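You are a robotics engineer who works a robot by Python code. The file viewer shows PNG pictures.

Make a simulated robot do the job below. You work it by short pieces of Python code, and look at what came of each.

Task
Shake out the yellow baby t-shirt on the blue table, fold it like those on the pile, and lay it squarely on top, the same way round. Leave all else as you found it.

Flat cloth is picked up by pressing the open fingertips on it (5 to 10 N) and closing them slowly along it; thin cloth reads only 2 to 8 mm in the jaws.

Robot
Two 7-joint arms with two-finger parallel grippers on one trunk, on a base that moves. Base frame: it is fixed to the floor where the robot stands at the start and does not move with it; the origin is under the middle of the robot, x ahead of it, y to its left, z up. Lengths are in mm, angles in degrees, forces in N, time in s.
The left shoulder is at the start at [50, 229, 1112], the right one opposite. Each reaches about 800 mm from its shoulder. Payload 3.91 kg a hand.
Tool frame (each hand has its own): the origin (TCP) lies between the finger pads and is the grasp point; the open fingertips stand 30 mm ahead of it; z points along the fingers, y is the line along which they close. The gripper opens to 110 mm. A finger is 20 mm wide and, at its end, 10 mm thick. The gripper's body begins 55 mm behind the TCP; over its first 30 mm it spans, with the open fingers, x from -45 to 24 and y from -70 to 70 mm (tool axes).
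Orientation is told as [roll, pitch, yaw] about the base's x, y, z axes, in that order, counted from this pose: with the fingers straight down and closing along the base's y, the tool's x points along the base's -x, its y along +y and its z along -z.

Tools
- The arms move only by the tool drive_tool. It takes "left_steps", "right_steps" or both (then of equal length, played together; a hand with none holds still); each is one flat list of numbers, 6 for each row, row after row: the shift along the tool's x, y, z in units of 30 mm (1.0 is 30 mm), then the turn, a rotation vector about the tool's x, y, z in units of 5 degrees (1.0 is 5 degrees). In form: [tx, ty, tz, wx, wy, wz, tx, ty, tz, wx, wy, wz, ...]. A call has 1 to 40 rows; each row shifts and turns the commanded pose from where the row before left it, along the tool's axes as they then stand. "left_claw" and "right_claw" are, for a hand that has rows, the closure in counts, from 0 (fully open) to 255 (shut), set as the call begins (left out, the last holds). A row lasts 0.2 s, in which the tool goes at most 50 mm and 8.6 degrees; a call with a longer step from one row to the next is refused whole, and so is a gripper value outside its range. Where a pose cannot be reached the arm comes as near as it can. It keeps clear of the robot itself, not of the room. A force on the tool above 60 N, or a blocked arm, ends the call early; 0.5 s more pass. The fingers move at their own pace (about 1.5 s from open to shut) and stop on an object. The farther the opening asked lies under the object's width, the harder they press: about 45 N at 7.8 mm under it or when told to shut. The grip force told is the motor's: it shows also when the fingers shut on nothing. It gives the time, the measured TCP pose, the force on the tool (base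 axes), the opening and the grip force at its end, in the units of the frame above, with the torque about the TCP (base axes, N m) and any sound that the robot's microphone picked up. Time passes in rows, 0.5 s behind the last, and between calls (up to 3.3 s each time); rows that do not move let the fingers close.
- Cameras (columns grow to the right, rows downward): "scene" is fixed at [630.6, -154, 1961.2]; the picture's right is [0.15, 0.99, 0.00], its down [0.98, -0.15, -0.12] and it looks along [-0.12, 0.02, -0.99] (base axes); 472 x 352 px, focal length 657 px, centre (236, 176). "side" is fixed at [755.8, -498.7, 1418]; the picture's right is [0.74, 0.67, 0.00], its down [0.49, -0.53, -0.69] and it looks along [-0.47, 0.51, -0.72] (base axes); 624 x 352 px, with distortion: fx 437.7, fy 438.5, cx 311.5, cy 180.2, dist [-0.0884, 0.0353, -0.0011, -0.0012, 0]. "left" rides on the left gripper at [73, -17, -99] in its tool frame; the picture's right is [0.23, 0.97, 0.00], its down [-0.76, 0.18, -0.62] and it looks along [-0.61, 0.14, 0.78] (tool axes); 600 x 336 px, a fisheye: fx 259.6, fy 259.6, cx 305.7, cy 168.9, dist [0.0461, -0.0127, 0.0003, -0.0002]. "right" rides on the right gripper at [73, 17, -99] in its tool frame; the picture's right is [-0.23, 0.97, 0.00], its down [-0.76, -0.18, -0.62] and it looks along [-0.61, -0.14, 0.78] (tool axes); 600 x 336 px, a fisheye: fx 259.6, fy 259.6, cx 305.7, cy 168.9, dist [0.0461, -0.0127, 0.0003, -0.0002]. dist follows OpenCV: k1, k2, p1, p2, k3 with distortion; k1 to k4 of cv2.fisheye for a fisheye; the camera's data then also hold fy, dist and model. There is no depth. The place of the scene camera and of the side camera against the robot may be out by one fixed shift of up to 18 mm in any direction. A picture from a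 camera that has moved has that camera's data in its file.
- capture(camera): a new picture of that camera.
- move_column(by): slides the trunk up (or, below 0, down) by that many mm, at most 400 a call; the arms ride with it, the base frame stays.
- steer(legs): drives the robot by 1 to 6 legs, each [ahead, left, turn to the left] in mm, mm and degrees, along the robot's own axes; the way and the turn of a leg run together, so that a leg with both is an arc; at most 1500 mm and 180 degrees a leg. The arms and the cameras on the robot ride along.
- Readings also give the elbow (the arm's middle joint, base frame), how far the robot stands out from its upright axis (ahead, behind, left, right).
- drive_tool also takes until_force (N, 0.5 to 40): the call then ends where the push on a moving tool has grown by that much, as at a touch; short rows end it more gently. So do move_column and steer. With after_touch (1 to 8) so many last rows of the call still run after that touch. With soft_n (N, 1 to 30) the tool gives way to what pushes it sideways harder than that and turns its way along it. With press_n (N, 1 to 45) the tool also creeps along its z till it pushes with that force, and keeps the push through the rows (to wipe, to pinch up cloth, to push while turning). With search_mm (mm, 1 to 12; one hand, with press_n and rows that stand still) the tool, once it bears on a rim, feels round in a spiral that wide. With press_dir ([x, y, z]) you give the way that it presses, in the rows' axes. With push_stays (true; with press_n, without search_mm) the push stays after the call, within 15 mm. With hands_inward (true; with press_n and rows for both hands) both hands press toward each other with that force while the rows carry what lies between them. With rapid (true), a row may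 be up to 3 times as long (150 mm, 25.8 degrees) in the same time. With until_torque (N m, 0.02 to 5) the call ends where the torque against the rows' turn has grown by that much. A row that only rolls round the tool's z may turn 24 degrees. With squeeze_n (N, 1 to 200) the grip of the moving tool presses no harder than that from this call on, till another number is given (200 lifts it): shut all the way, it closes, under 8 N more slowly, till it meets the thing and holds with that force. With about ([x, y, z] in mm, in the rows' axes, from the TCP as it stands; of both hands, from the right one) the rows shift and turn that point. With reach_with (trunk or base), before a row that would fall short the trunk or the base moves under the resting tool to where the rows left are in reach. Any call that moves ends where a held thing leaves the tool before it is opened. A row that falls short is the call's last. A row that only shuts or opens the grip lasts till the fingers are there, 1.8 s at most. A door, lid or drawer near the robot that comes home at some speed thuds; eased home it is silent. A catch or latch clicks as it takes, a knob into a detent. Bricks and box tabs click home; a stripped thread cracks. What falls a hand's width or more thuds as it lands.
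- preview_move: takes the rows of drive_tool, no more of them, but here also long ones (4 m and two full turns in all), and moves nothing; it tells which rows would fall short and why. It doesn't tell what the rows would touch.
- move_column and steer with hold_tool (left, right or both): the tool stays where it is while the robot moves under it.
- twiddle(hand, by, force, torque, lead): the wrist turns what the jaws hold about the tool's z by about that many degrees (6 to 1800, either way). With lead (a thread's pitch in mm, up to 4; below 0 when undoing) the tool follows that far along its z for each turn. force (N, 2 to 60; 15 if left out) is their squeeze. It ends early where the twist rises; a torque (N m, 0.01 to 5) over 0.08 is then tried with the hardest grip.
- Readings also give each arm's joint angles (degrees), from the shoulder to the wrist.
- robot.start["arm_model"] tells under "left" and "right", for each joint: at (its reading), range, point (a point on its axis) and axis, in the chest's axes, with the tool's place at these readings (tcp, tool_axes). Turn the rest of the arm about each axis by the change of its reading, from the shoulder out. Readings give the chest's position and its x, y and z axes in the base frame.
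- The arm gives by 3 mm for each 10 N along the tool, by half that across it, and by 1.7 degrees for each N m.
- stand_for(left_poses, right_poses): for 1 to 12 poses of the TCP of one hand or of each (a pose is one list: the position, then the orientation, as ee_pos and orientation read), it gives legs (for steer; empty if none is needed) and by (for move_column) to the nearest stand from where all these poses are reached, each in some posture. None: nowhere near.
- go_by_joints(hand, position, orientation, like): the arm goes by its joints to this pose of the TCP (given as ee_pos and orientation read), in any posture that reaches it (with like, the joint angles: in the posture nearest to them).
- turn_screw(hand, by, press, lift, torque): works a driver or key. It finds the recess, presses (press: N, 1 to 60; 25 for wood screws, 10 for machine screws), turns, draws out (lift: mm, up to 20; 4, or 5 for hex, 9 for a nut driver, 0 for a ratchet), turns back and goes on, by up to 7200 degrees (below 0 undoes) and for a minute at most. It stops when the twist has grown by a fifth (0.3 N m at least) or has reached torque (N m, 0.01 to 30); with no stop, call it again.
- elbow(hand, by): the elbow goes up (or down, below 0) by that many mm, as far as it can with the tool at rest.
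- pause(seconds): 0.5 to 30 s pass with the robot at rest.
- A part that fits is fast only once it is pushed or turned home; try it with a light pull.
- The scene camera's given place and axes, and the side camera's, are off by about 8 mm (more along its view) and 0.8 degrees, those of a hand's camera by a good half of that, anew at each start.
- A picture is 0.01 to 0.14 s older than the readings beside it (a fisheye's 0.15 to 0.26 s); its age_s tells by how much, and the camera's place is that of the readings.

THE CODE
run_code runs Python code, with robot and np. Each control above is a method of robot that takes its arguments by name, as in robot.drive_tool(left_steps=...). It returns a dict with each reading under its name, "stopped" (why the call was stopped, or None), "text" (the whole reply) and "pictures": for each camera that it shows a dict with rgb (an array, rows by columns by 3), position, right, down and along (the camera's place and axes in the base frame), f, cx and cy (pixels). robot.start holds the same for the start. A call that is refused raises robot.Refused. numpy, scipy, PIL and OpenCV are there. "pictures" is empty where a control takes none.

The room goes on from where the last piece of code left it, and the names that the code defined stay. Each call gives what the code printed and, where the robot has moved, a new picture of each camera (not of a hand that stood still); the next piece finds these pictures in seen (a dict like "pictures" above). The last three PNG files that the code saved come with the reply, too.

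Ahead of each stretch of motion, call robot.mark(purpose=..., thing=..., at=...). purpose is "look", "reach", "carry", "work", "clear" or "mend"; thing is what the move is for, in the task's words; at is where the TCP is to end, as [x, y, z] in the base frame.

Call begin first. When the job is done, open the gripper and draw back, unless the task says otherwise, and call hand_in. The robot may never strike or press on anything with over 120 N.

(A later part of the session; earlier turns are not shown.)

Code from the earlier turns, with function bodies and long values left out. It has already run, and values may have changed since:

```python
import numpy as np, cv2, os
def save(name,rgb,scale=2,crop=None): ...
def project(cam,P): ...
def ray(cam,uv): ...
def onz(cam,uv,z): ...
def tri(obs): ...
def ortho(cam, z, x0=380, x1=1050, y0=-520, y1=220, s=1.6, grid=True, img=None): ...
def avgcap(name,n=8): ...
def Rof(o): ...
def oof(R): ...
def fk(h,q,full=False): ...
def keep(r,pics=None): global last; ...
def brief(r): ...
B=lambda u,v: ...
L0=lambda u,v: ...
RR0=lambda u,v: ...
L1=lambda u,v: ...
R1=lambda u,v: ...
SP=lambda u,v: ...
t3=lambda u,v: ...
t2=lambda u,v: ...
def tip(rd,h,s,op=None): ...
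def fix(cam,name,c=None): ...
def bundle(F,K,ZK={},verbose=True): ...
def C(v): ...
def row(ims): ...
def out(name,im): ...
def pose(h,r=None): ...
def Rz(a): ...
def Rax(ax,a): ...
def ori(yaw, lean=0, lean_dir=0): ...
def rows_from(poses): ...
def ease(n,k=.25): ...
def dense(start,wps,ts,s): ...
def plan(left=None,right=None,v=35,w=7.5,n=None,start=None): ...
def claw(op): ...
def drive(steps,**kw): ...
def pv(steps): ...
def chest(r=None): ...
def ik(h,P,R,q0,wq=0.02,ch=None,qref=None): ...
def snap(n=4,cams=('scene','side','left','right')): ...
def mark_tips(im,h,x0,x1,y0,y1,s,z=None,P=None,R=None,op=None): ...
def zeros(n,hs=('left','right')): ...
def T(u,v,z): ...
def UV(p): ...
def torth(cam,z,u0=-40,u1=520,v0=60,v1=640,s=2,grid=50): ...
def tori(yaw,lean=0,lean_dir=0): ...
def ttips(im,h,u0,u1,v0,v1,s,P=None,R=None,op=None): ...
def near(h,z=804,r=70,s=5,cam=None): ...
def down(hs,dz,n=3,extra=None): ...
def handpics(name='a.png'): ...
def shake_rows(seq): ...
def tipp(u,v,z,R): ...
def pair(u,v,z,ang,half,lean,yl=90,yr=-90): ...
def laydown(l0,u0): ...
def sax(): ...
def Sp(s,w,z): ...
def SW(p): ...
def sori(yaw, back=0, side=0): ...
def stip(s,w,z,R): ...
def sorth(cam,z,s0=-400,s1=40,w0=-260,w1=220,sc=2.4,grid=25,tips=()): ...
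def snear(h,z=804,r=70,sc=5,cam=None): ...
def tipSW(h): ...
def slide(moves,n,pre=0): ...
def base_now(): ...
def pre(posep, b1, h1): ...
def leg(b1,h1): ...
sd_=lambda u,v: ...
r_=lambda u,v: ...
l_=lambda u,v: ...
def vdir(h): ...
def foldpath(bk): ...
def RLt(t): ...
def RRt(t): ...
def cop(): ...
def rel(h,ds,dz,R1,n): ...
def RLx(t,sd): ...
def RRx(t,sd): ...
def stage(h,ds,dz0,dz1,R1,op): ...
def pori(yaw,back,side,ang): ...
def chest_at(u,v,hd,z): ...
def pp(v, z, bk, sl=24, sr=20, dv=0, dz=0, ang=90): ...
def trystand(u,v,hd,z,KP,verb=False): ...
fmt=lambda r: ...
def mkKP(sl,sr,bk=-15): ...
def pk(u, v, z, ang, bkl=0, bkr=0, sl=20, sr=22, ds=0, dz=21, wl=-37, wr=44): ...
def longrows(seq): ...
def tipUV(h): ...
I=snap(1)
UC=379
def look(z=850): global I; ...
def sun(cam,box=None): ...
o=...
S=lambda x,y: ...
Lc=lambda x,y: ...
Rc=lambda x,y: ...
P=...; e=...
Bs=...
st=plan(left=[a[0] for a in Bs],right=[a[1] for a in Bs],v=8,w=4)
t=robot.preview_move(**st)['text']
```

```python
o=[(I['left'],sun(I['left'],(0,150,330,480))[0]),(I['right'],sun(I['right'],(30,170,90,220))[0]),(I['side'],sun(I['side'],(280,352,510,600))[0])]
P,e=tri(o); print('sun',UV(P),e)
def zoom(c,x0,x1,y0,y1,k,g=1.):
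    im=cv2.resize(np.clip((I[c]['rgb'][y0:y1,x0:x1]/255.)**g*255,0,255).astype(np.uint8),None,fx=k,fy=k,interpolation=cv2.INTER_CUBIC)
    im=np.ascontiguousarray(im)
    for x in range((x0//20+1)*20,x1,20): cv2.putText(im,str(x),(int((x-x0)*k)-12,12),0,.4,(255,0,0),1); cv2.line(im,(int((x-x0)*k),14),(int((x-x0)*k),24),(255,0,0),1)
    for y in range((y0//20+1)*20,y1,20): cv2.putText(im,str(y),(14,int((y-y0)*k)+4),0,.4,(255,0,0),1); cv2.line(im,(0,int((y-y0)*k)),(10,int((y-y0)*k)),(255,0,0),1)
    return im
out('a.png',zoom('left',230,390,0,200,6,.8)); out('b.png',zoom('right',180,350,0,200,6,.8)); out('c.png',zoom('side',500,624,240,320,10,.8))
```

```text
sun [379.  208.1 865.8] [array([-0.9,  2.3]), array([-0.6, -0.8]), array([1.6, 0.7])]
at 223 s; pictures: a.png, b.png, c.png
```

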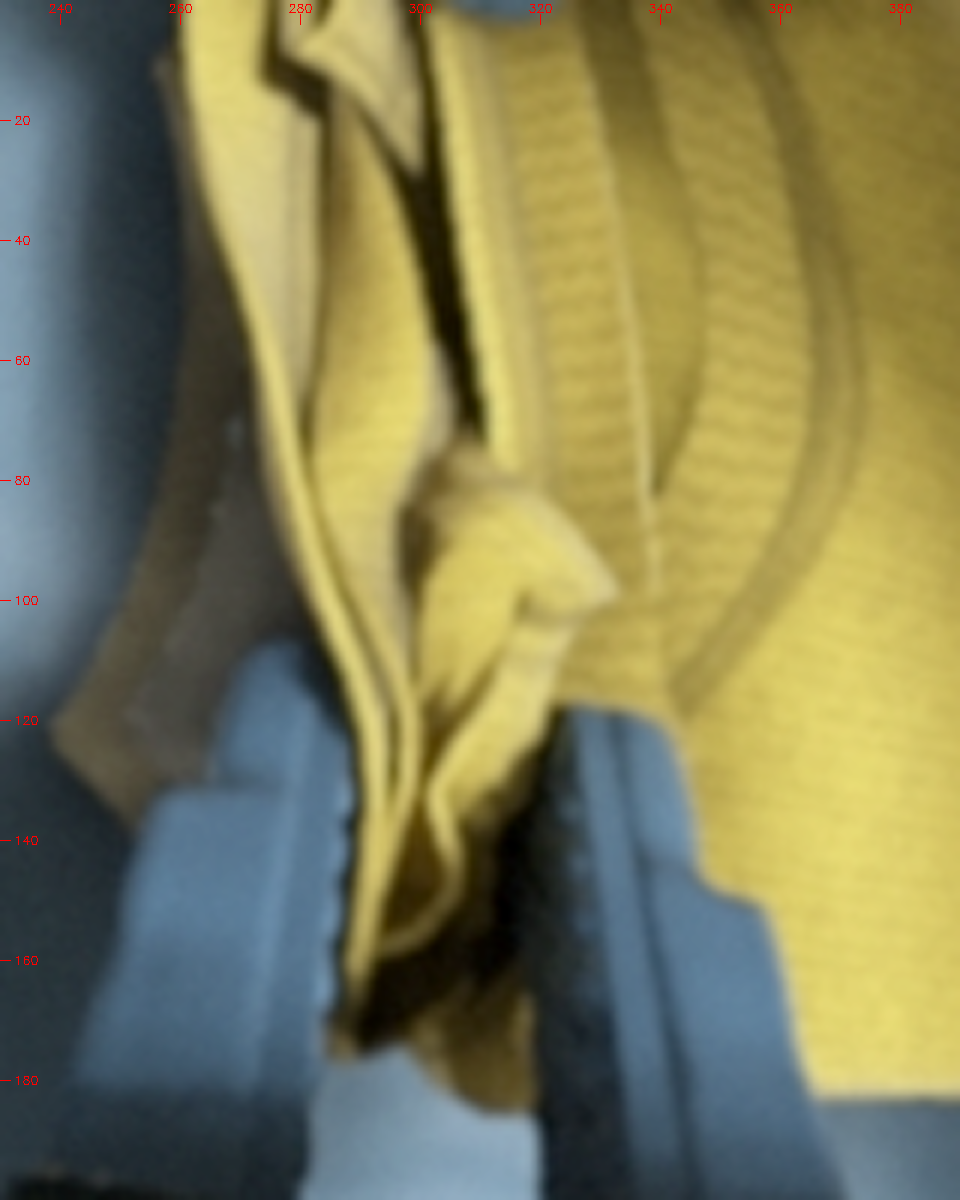

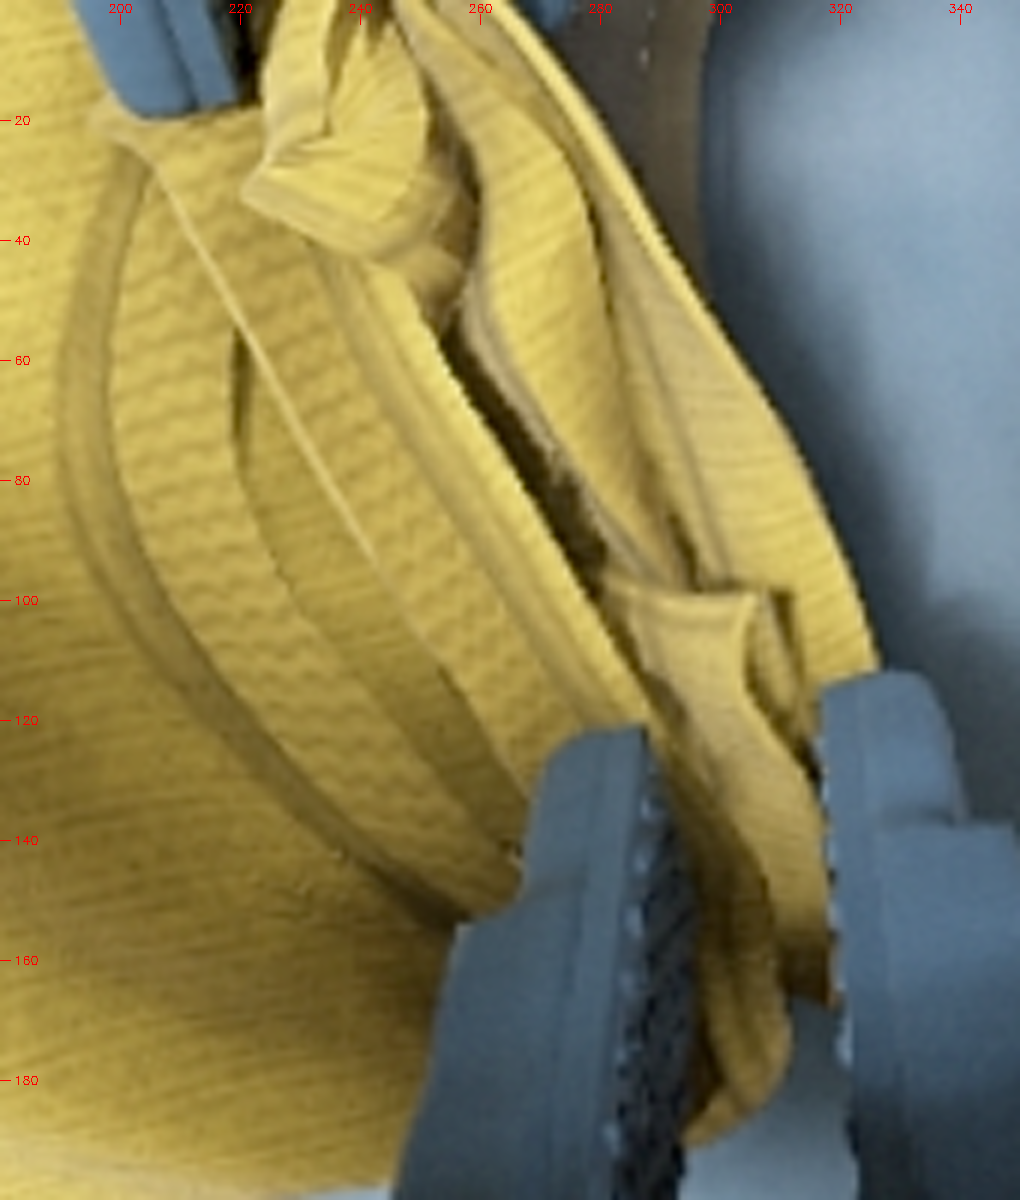

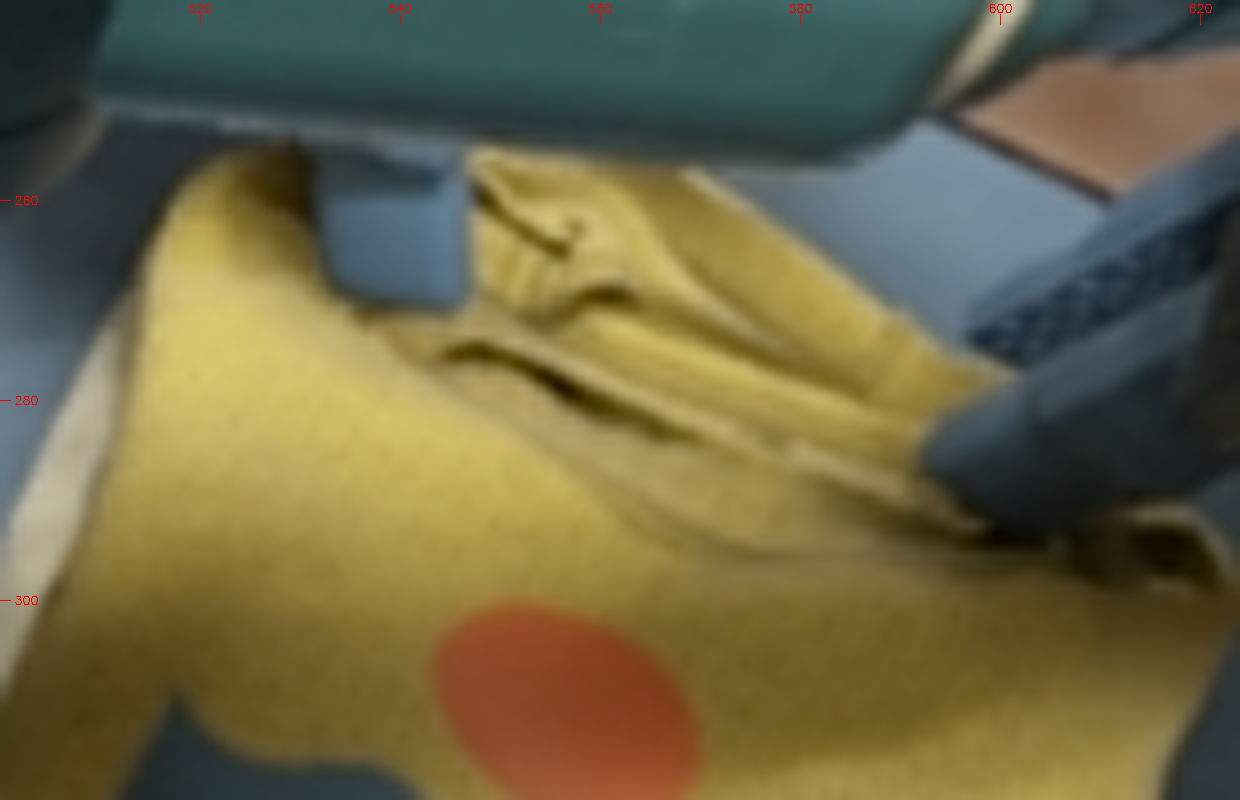

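```python
def curve3(ca,pts,cb,poly,z0=820,z1=900):
    poly=np.array(poly,float); dn=np.vstack([np.linspace(poly[i],poly[i+1],40) for i in range(len(poly)-1)])
    for p in pts:
        best=min((np.linalg.norm(dn-project(I[cb],onz(I[ca],np.array(p,float),z)[None])[0],axis=1).min(),z) for z in np.arange(z0,z1,.5))
        print('  ',UV(onz(I[ca],np.array(p,float),best[1])),round(best[0],1))
R_=lambda x,y:(180+x/6,y/6); S_=lambda x,y:(500+x/10,240+y/10)
print('hem edge'); curve3('right',[R_(680,262),R_(790,430),R_(850,560)],'side',[S_(690,172),S_(800,250),S_(900,318),S_(1010,378)])
print('collar fold'); curve3('right',[R_(430,310),R_(520,470),R_(610,630)],'side',[S_(580,310),S_(700,345),S_(830,395),S_(920,420)])
print('collar edge'); curve3('right',[R_(210,280),R_(300,430),R_(400,600)],'side',[S_(480,338),S_(600,385),S_(780,448),S_(900,492)])
print('neckline'); curve3('right',[R_(85,330),R_(90,480),R_(170,660),R_(300,810)],'side',[S_(440,385),S_(580,470),S_(680,535),S_(800,558),S_(1000,560)])
```

```text
hem edge
   [374. 112. 874.] 0.1
   [390.1 106.4 864.5] 0.1
   [403.7 103.5 858.5] 0.1
collar fold
   [372.  133.7 864.5] 0.1
   [387.7 130.1 863.5] 0.1
   [403.9 126.3 863. ] 0.1
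collar edge
   [363.7 150.9 867. ] 0.1
   [378.7 147.5 865.5] 0.2
   [395.8 143.5 865. ] 0.1
neckline
   [363.8 164.2 864. ] 0.1
   [376.9 167.6 865.5] 0.2
   [394.7 165.1 867.5] 0.2
   [410.9 157.2 870. ] 0.0
at 223 s; pictures: none, as the robot has not moved
```

```python
Bs=[pk(UC,153,856,90,bkl=-20,bkr=-1,sl=25,sr=12,ds=21,dz=1,wl=-38,wr=45)]
st=plan(left=[a[0] for a in Bs],right=[a[1] for a in Bs],v=8,w=4); print(len(st['left_steps'])//6)
t=robot.preview_move(**st)['text']; print(t)
if 'every row' in t:
    robot.mark(purpose='mend',thing='folded yellow baby t-shirt on the pile',at=[float(x) for x in Bs[0][0][0]])
    r=drive(st); brief(r); print(tipUV('left'),tipUV('right')); look()
```

```text
3
every row is in reach
stopped None; t 223.6
left_ee_pos [768.0, -4.4, 881.9]; left_orientation [20.2, 25.2, -173.4]; left_force [-0.9, 0.6, 0.5]; left_opening 18.1; left_gripper_force 0.0; left_joint angles [92.7, 1.9, -106.1, 72.9, -85.2, 43.8, 41.2]
right_ee_pos [866.3, 18.9, 887.3]; right_orientation [-0.7, 12.1, 6.3]; right_force [0.8, -0.1, 0.7]; right_opening 15.2; right_gripper_force 0.1; right_joint angles [89.1, 7.1, -101.3, 23.1, -72.4, 94.2, -138.7]
robot x, y, heading [256.1, -162.8, 32.0]; chest position [253.4, -163.1, 1106.1]; 
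[341.  152.9 856.4] [423.  130.9 858. ]
at 224 s; pictures: scene, right, left, side, b.png, a.png, c.png
```

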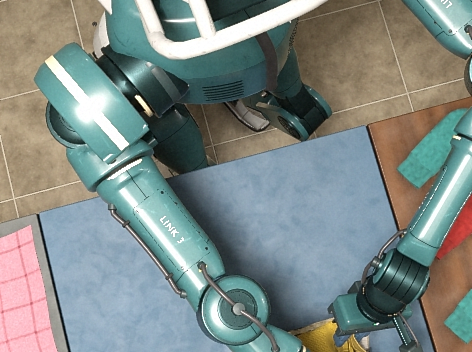

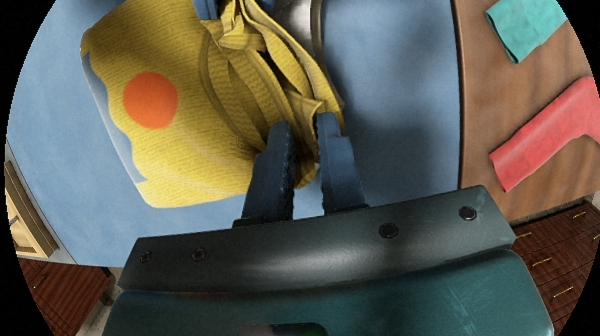

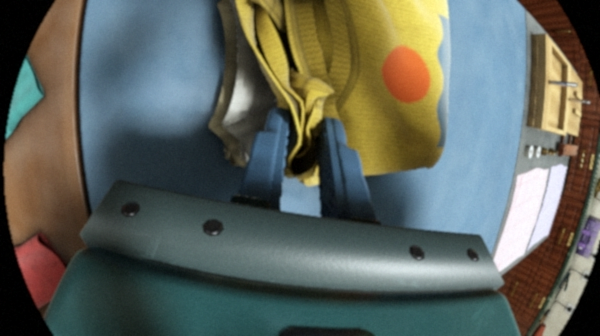

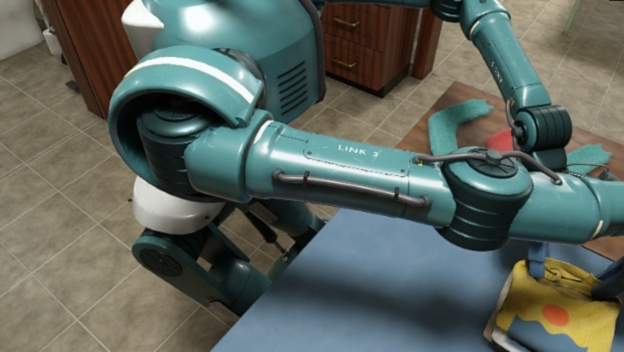

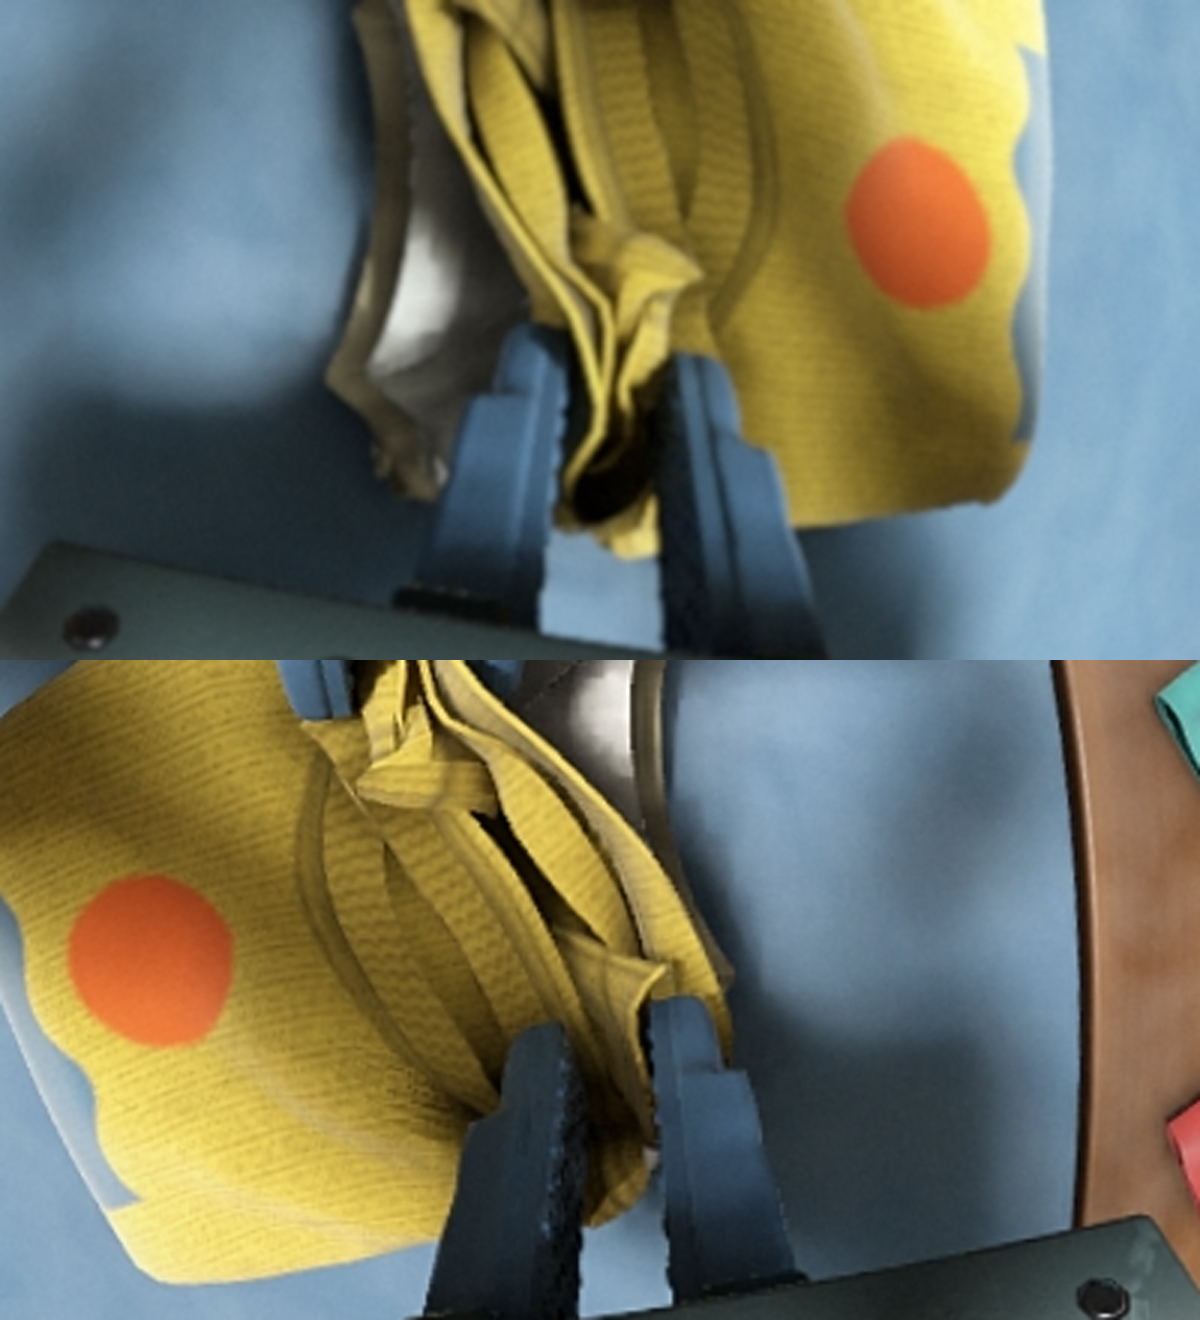

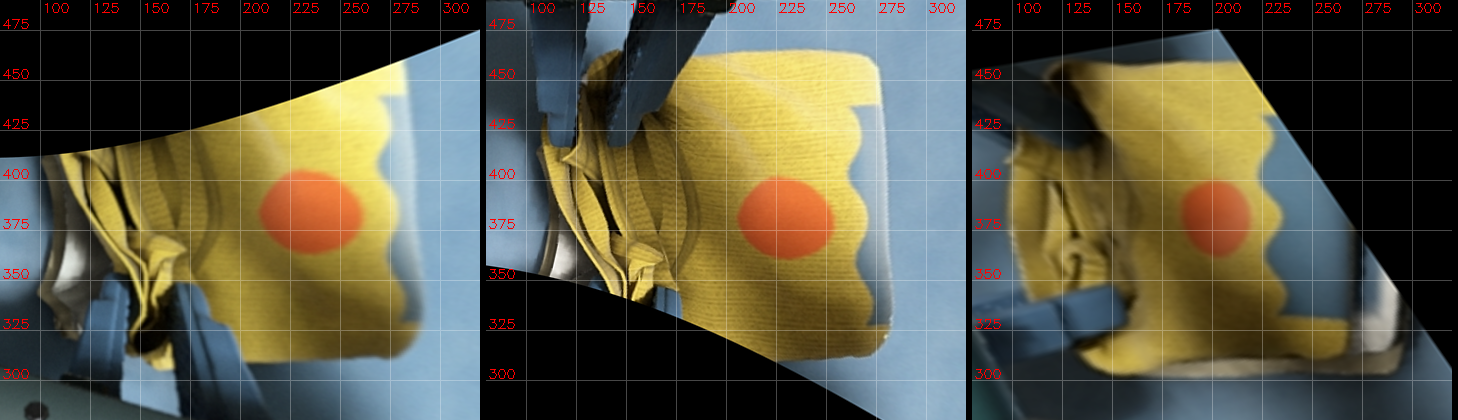

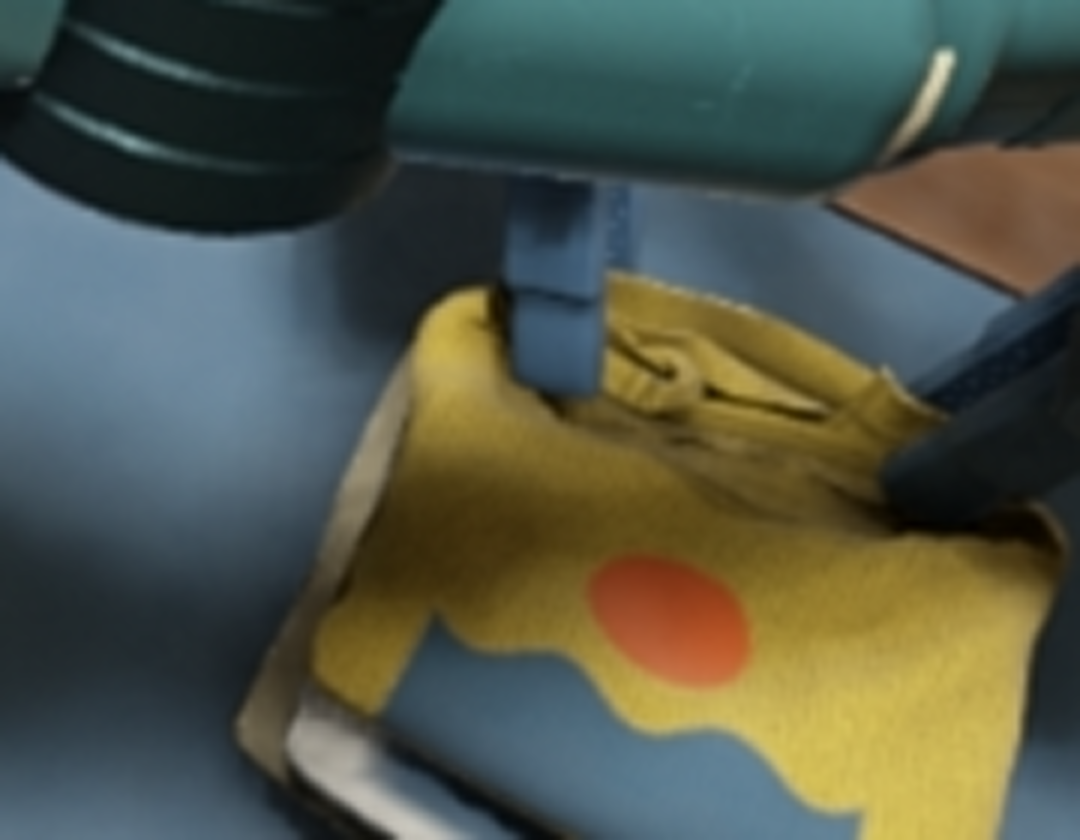

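```python
Bs=[pk(UC,153,852.5,90,bkl=-20,bkr=-1,sl=25,sr=12,ds=22,dz=0,wl=-38,wr=45)]
r=drive(plan(left=[a[0] for a in Bs],right=[a[1] for a in Bs],n=2)); print(last['left_force'],last['right_force'])
r=drive(zeros(3),left_claw=255,right_claw=255); brief(r)
Bs=[pk(UC,157,868,90,bkl=-22,bkr=-1,sl=25,sr=12,ds=21,dz=2,wl=-38,wr=45),pk(UC,170,895,90,bkl=-24,bkr=-2,sl=24,sr=14,ds=18,dz=8,wl=-38,wr=45)]
r=drive(plan(left=[a[0] for a in Bs],right=[a[1] for a in Bs],n=5)); brief(r); print(tipUV('left'),tipUV('right')); look()
```

```text
[0.0, 1.8, 2.2] [0.2, -0.1, 2.7]
stopped None; t 230.0
left_ee_pos [767.3, -5.0, 879.9]; left_orientation [20.5, 25.0, -173.3]; left_force [-0.9, 1.2, 4.4]; left_opening 5.9; left_gripper_force 29.9; left_joint angles [92.3, 1.9, -106.0, 72.7, -85.0, 43.7, 40.9]
right_ee_pos [867.7, 18.7, 882.4]; right_orientation [-1.1, 11.9, 6.9]; right_force [0.5, -0.9, 2.7]; right_opening 3.0; right_gripper_force 5.9; right_joint angles [88.4, 5.5, -101.6, 20.1, -72.8, 94.4, -140.9]
robot x, y, heading [256.1, -162.8, 32.0]; chest position [252.9, -163.1, 1106.1]; 
stopped None; t 231.7
left_ee_pos [771.4, -19.9, 917.2]; left_orientation [23.1, 23.7, -174.1]; left_force [0.5, -0.1, 0.0]; left_opening 5.9; left_gripper_force 29.7; left_joint angles [93.9, 0.9, -101.3, 70.8, -79.7, 48.1, 36.6]
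right_ee_pos [870.3, -0.8, 930.7]; right_orientation [-2.3, 13.8, 6.2]; right_force [-0.2, 0.3, 0.0]; right_opening 2.6; right_gripper_force 5.0; right_joint angles [93.2, 9.7, -100.8, 25.3, -72.0, 100.4, -138.7]
robot x, y, heading [256.1, -162.8, 32.0]; chest position [253.4, -163.0, 1106.1]; 
[341.6 170.2 891.9] [423.9 151.7 901.6]
at 232 s; pictures: scene, right, left, side, b.png, a.png, c.png
```

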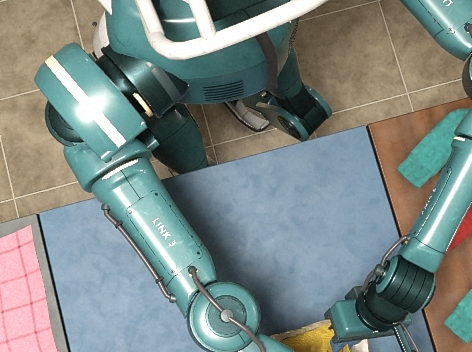

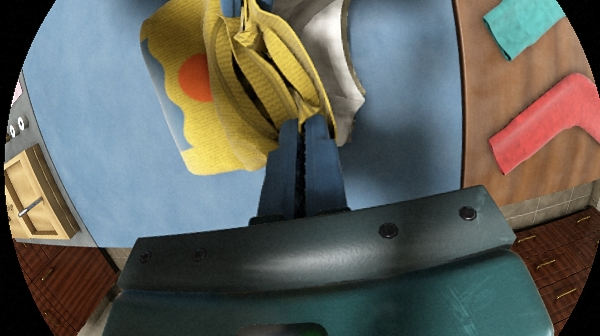

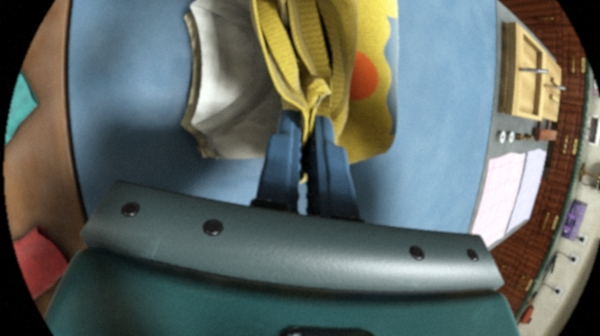

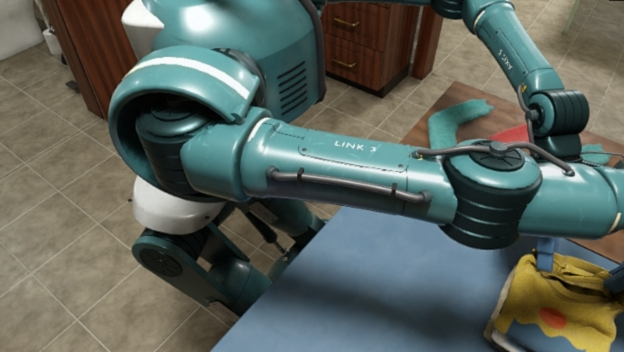

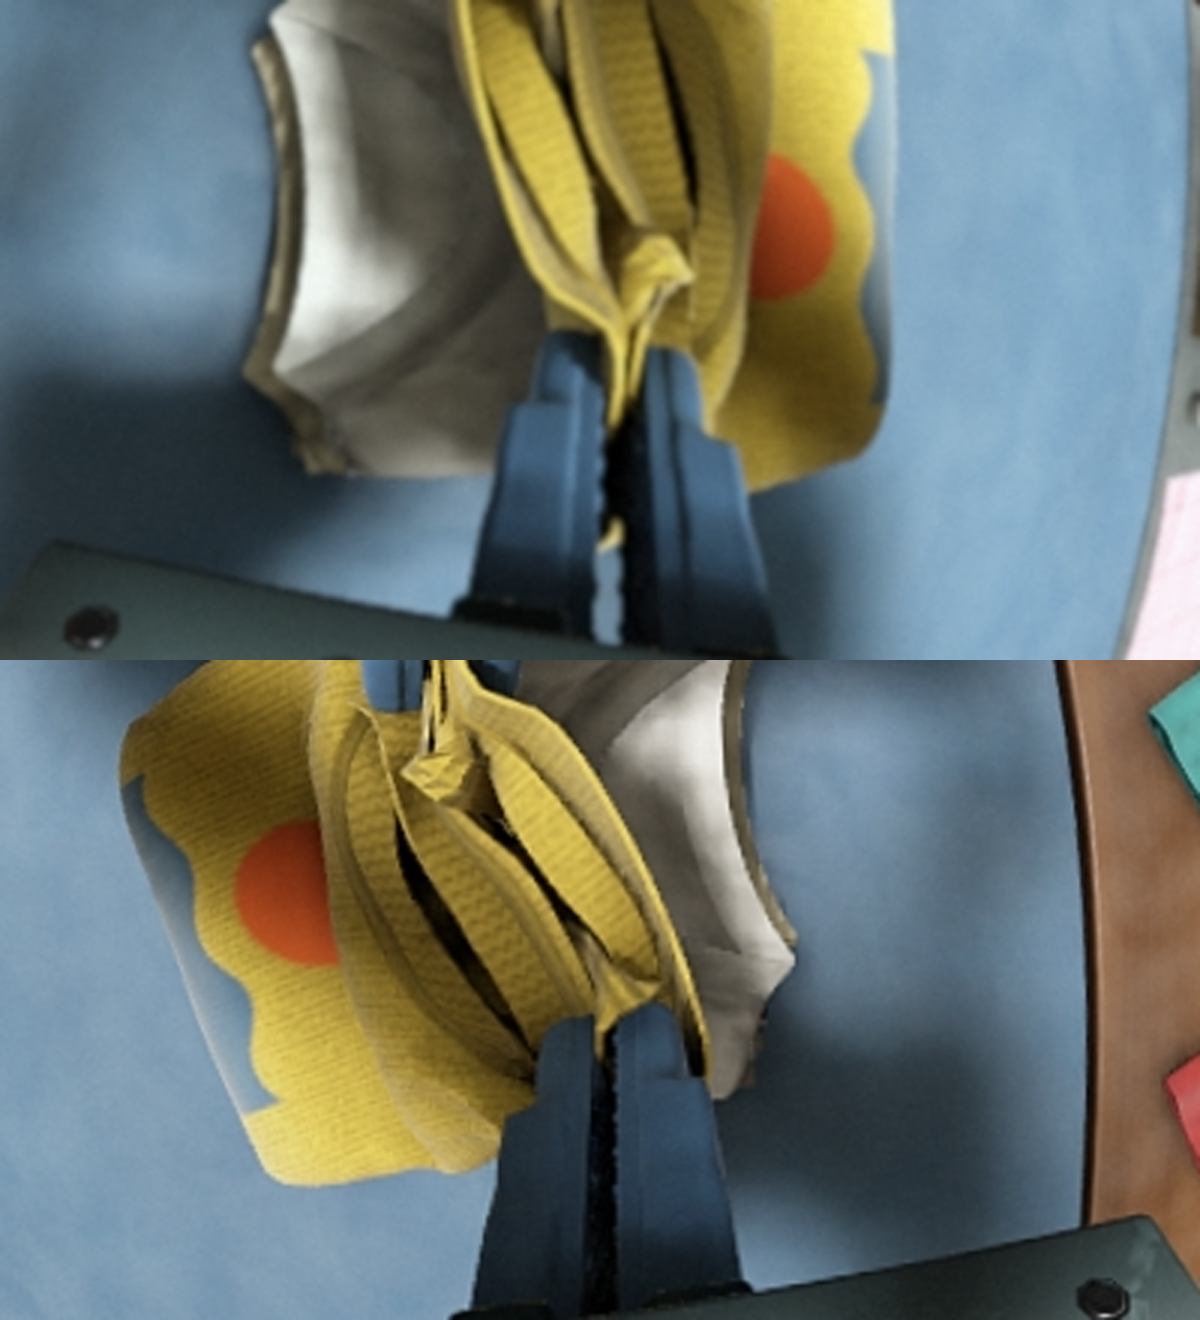

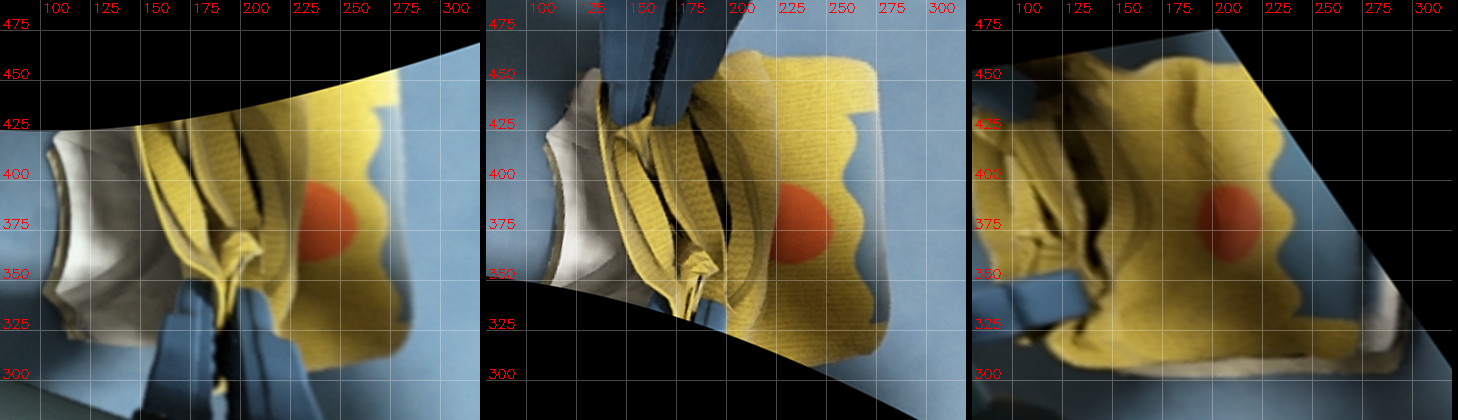

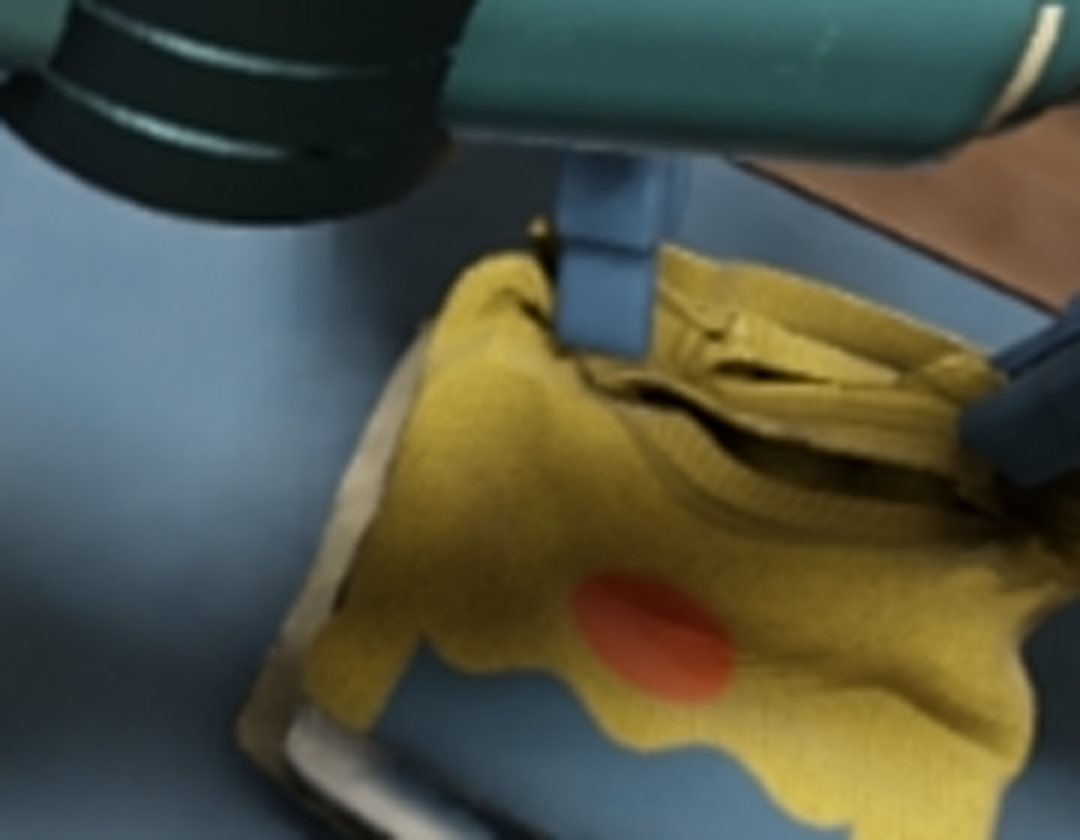

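```python
Bs=[pk(UC,198,932,90,bkl=-25,bkr=-3,sl=24,sr=15,ds=13,dz=15,wl=-38,wr=44),pk(UC,243,964,90,bkl=-28,bkr=-5,sl=23,sr=17,ds=5,dz=20,wl=-38,wr=43)]
st=plan(left=[a[0] for a in Bs],right=[a[1] for a in Bs],v=16,w=3.5); print(len(st['left_steps'])//6)
t=robot.preview_move(**st)['text']; print(t)
if 'every row' in t:
    robot.mark(purpose='mend',thing='folded yellow baby t-shirt on the pile',at=[float(x) for x in pk(UC,186,860,90,bkl=-27,sl=24)[0][0]])
    r=drive(st); brief(r); print(tipUV('left'),tipUV('right')); look()
```

```text
9
every row is in reach
stopped None; t 234.0
left_ee_pos [779.0, -90.1, 988.6]; left_orientation [28.0, 23.3, -173.4]; left_force [0.4, 0.2, -0.2]; left_opening 5.9; left_gripper_force 29.6; left_joint angles [98.5, -6.9, -94.9, 65.8, -75.1, 52.5, 39.2]
right_ee_pos [879.7, -85.2, 1012.7]; right_orientation [-4.6, 16.9, 6.4]; right_force [-0.3, 0.4, -0.4]; right_opening 2.6; right_gripper_force 5.2; right_joint angles [103.1, 23.7, -103.4, 39.9, -68.3, 109.9, -138.2]
robot x, y, heading [256.1, -162.8, 32.0]; chest position [253.4, -163.2, 1105.9]; 
[340.7 243.  964.3] [422.1 237.9 984.1]
at 234 s; pictures: scene, right, left, side, b.png, a.png, c.png
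```

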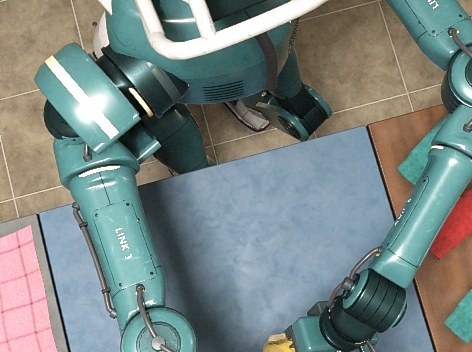

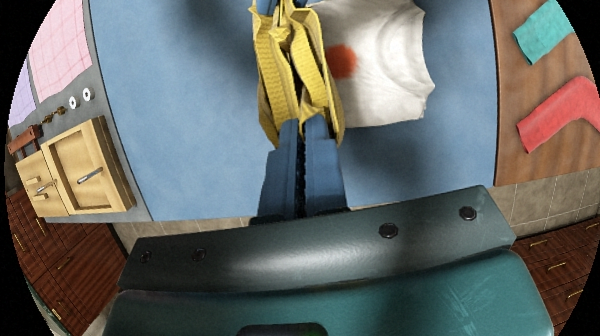

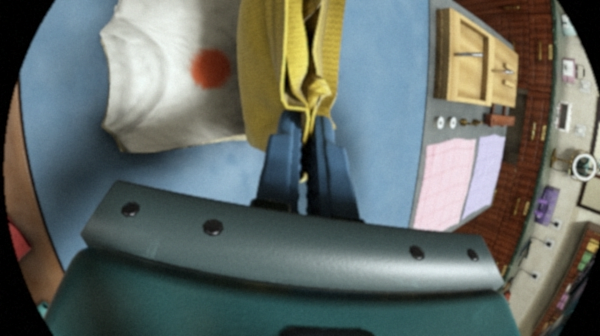

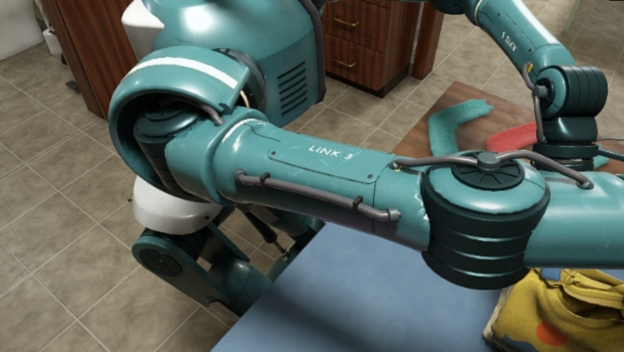

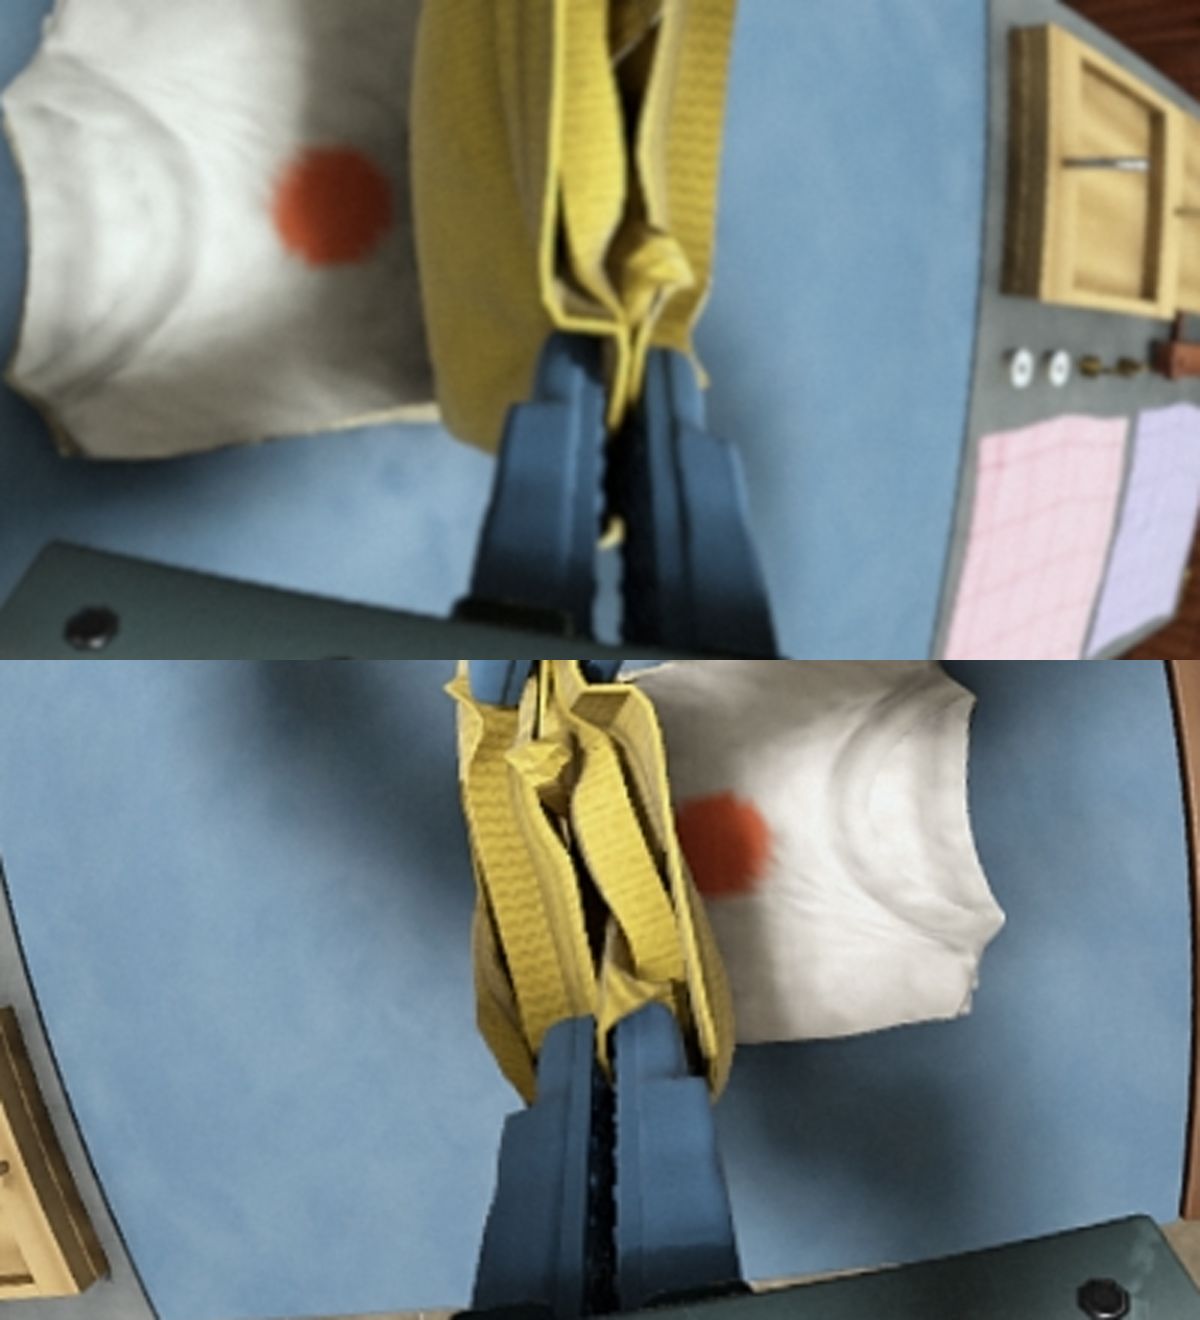

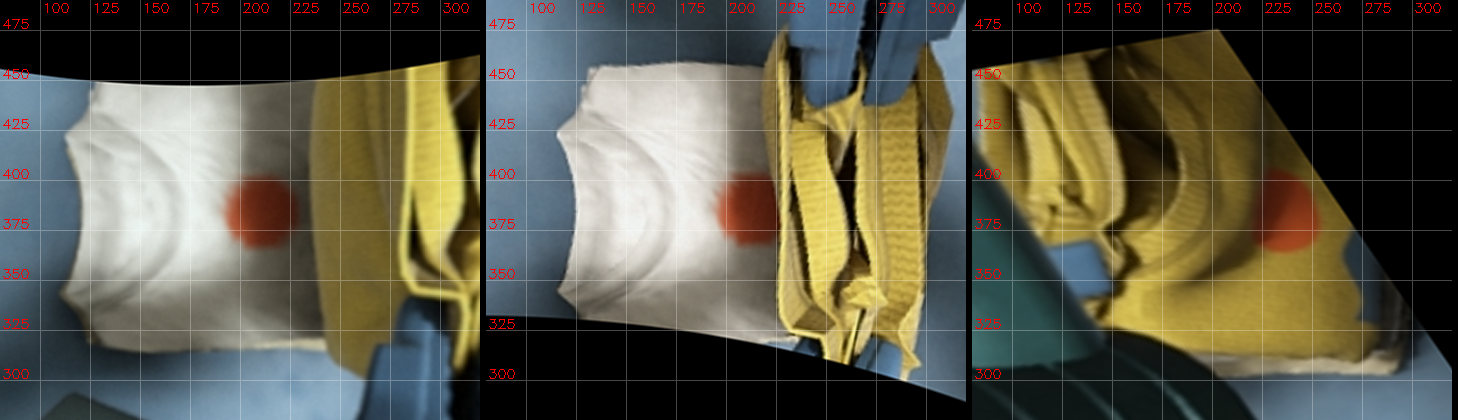

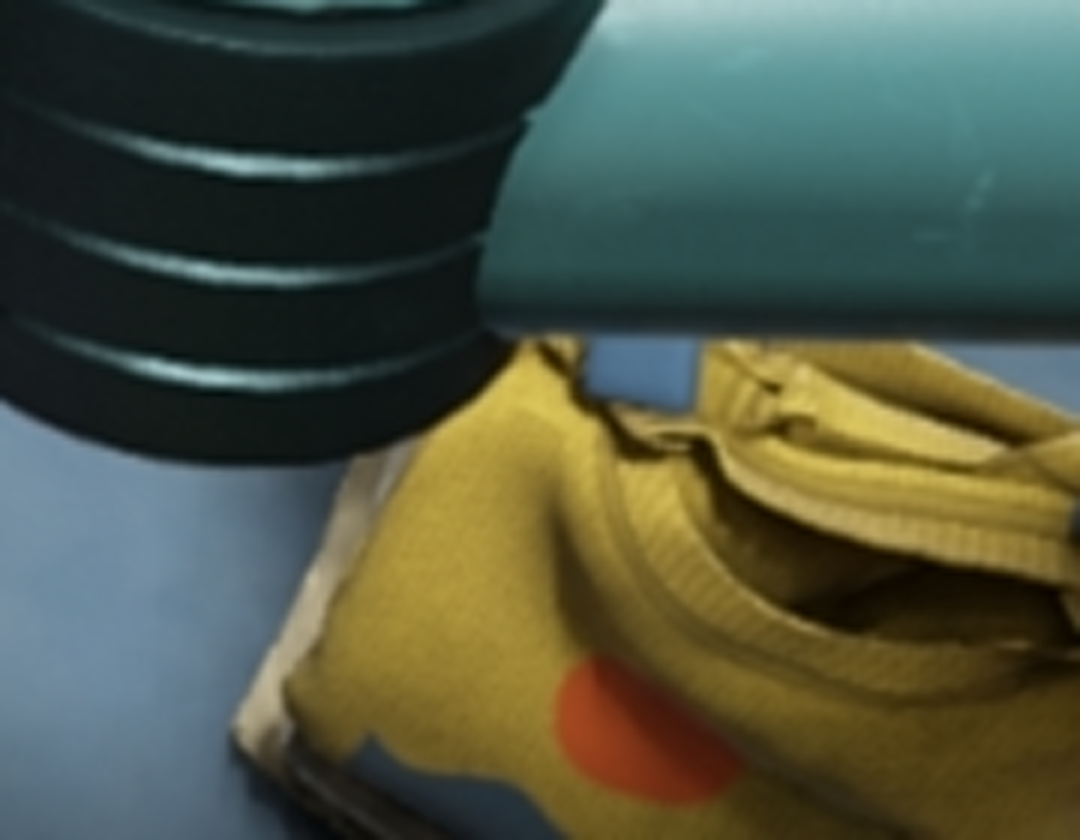

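```python
kw=dict(wl=-38,wr=43)
Bs=[pk(UC,268,988,90,bkl=-29,bkr=-4,sl=23,sr=17,ds=2,dz=20,**kw),pk(UC,300,992,90,bkl=-32,bkr=-5,sl=22,sr=17,dz=20,**kw),pk(UC,317,982,90,bkl=-34,bkr=-6,sl=22,sr=17,dz=20,**kw),
    pk(UC,311,964,90,bkl=-34,bkr=-6,sl=22,sr=17,dz=20,**kw),pk(UC,272,952,90,bkl=-31,bkr=-6,sl=23,sr=17,ds=5,dz=19,**kw),pk(UC,232,936,90,bkl=-29,bkr=-6,sl=23,sr=16,ds=11,dz=16,**kw),
    pk(UC,202,903,90,bkl=-27,bkr=-6,sl=24,sr=14,ds=17,dz=9,wl=-38,wr=44)]
st=plan(left=[a[0] for a in Bs],right=[a[1] for a in Bs],v=14,w=3.5); print(len(st['left_steps'])//6)
t=robot.preview_move(**st)['text']; print(t)
if 'every row' in t:
    r=drive(st); brief(r); print(tipUV('left'),tipUV('right')); look()
```

```text
23
every row is in reach
stopped None; t 239.1
left_ee_pos [775.1, -50.0, 926.9]; left_orientation [27.5, 23.9, -173.6]; left_force [0.3, -0.6, 0.4]; left_opening 5.9; left_gripper_force 29.6; left_joint angles [92.6, -1.4, -98.6, 69.4, -78.7, 47.4, 36.2]
right_ee_pos [872.7, -32.2, 939.2]; right_orientation [-6.3, 14.1, 6.7]; right_force [-0.1, -0.1, -0.1]; right_opening 2.6; right_gripper_force 5.0; right_joint angles [95.3, 15.2, -102.9, 33.8, -72.6, 102.4, -137.2]
robot x, y, heading [256.1, -162.8, 32.0]; chest position [253.5, -163.2, 1105.9]; 
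[341.6 202.5 902.6] [422.6 185.3 910.3]
at 239 s; pictures: scene, right, left, side, b.png, a.png, c.png
```

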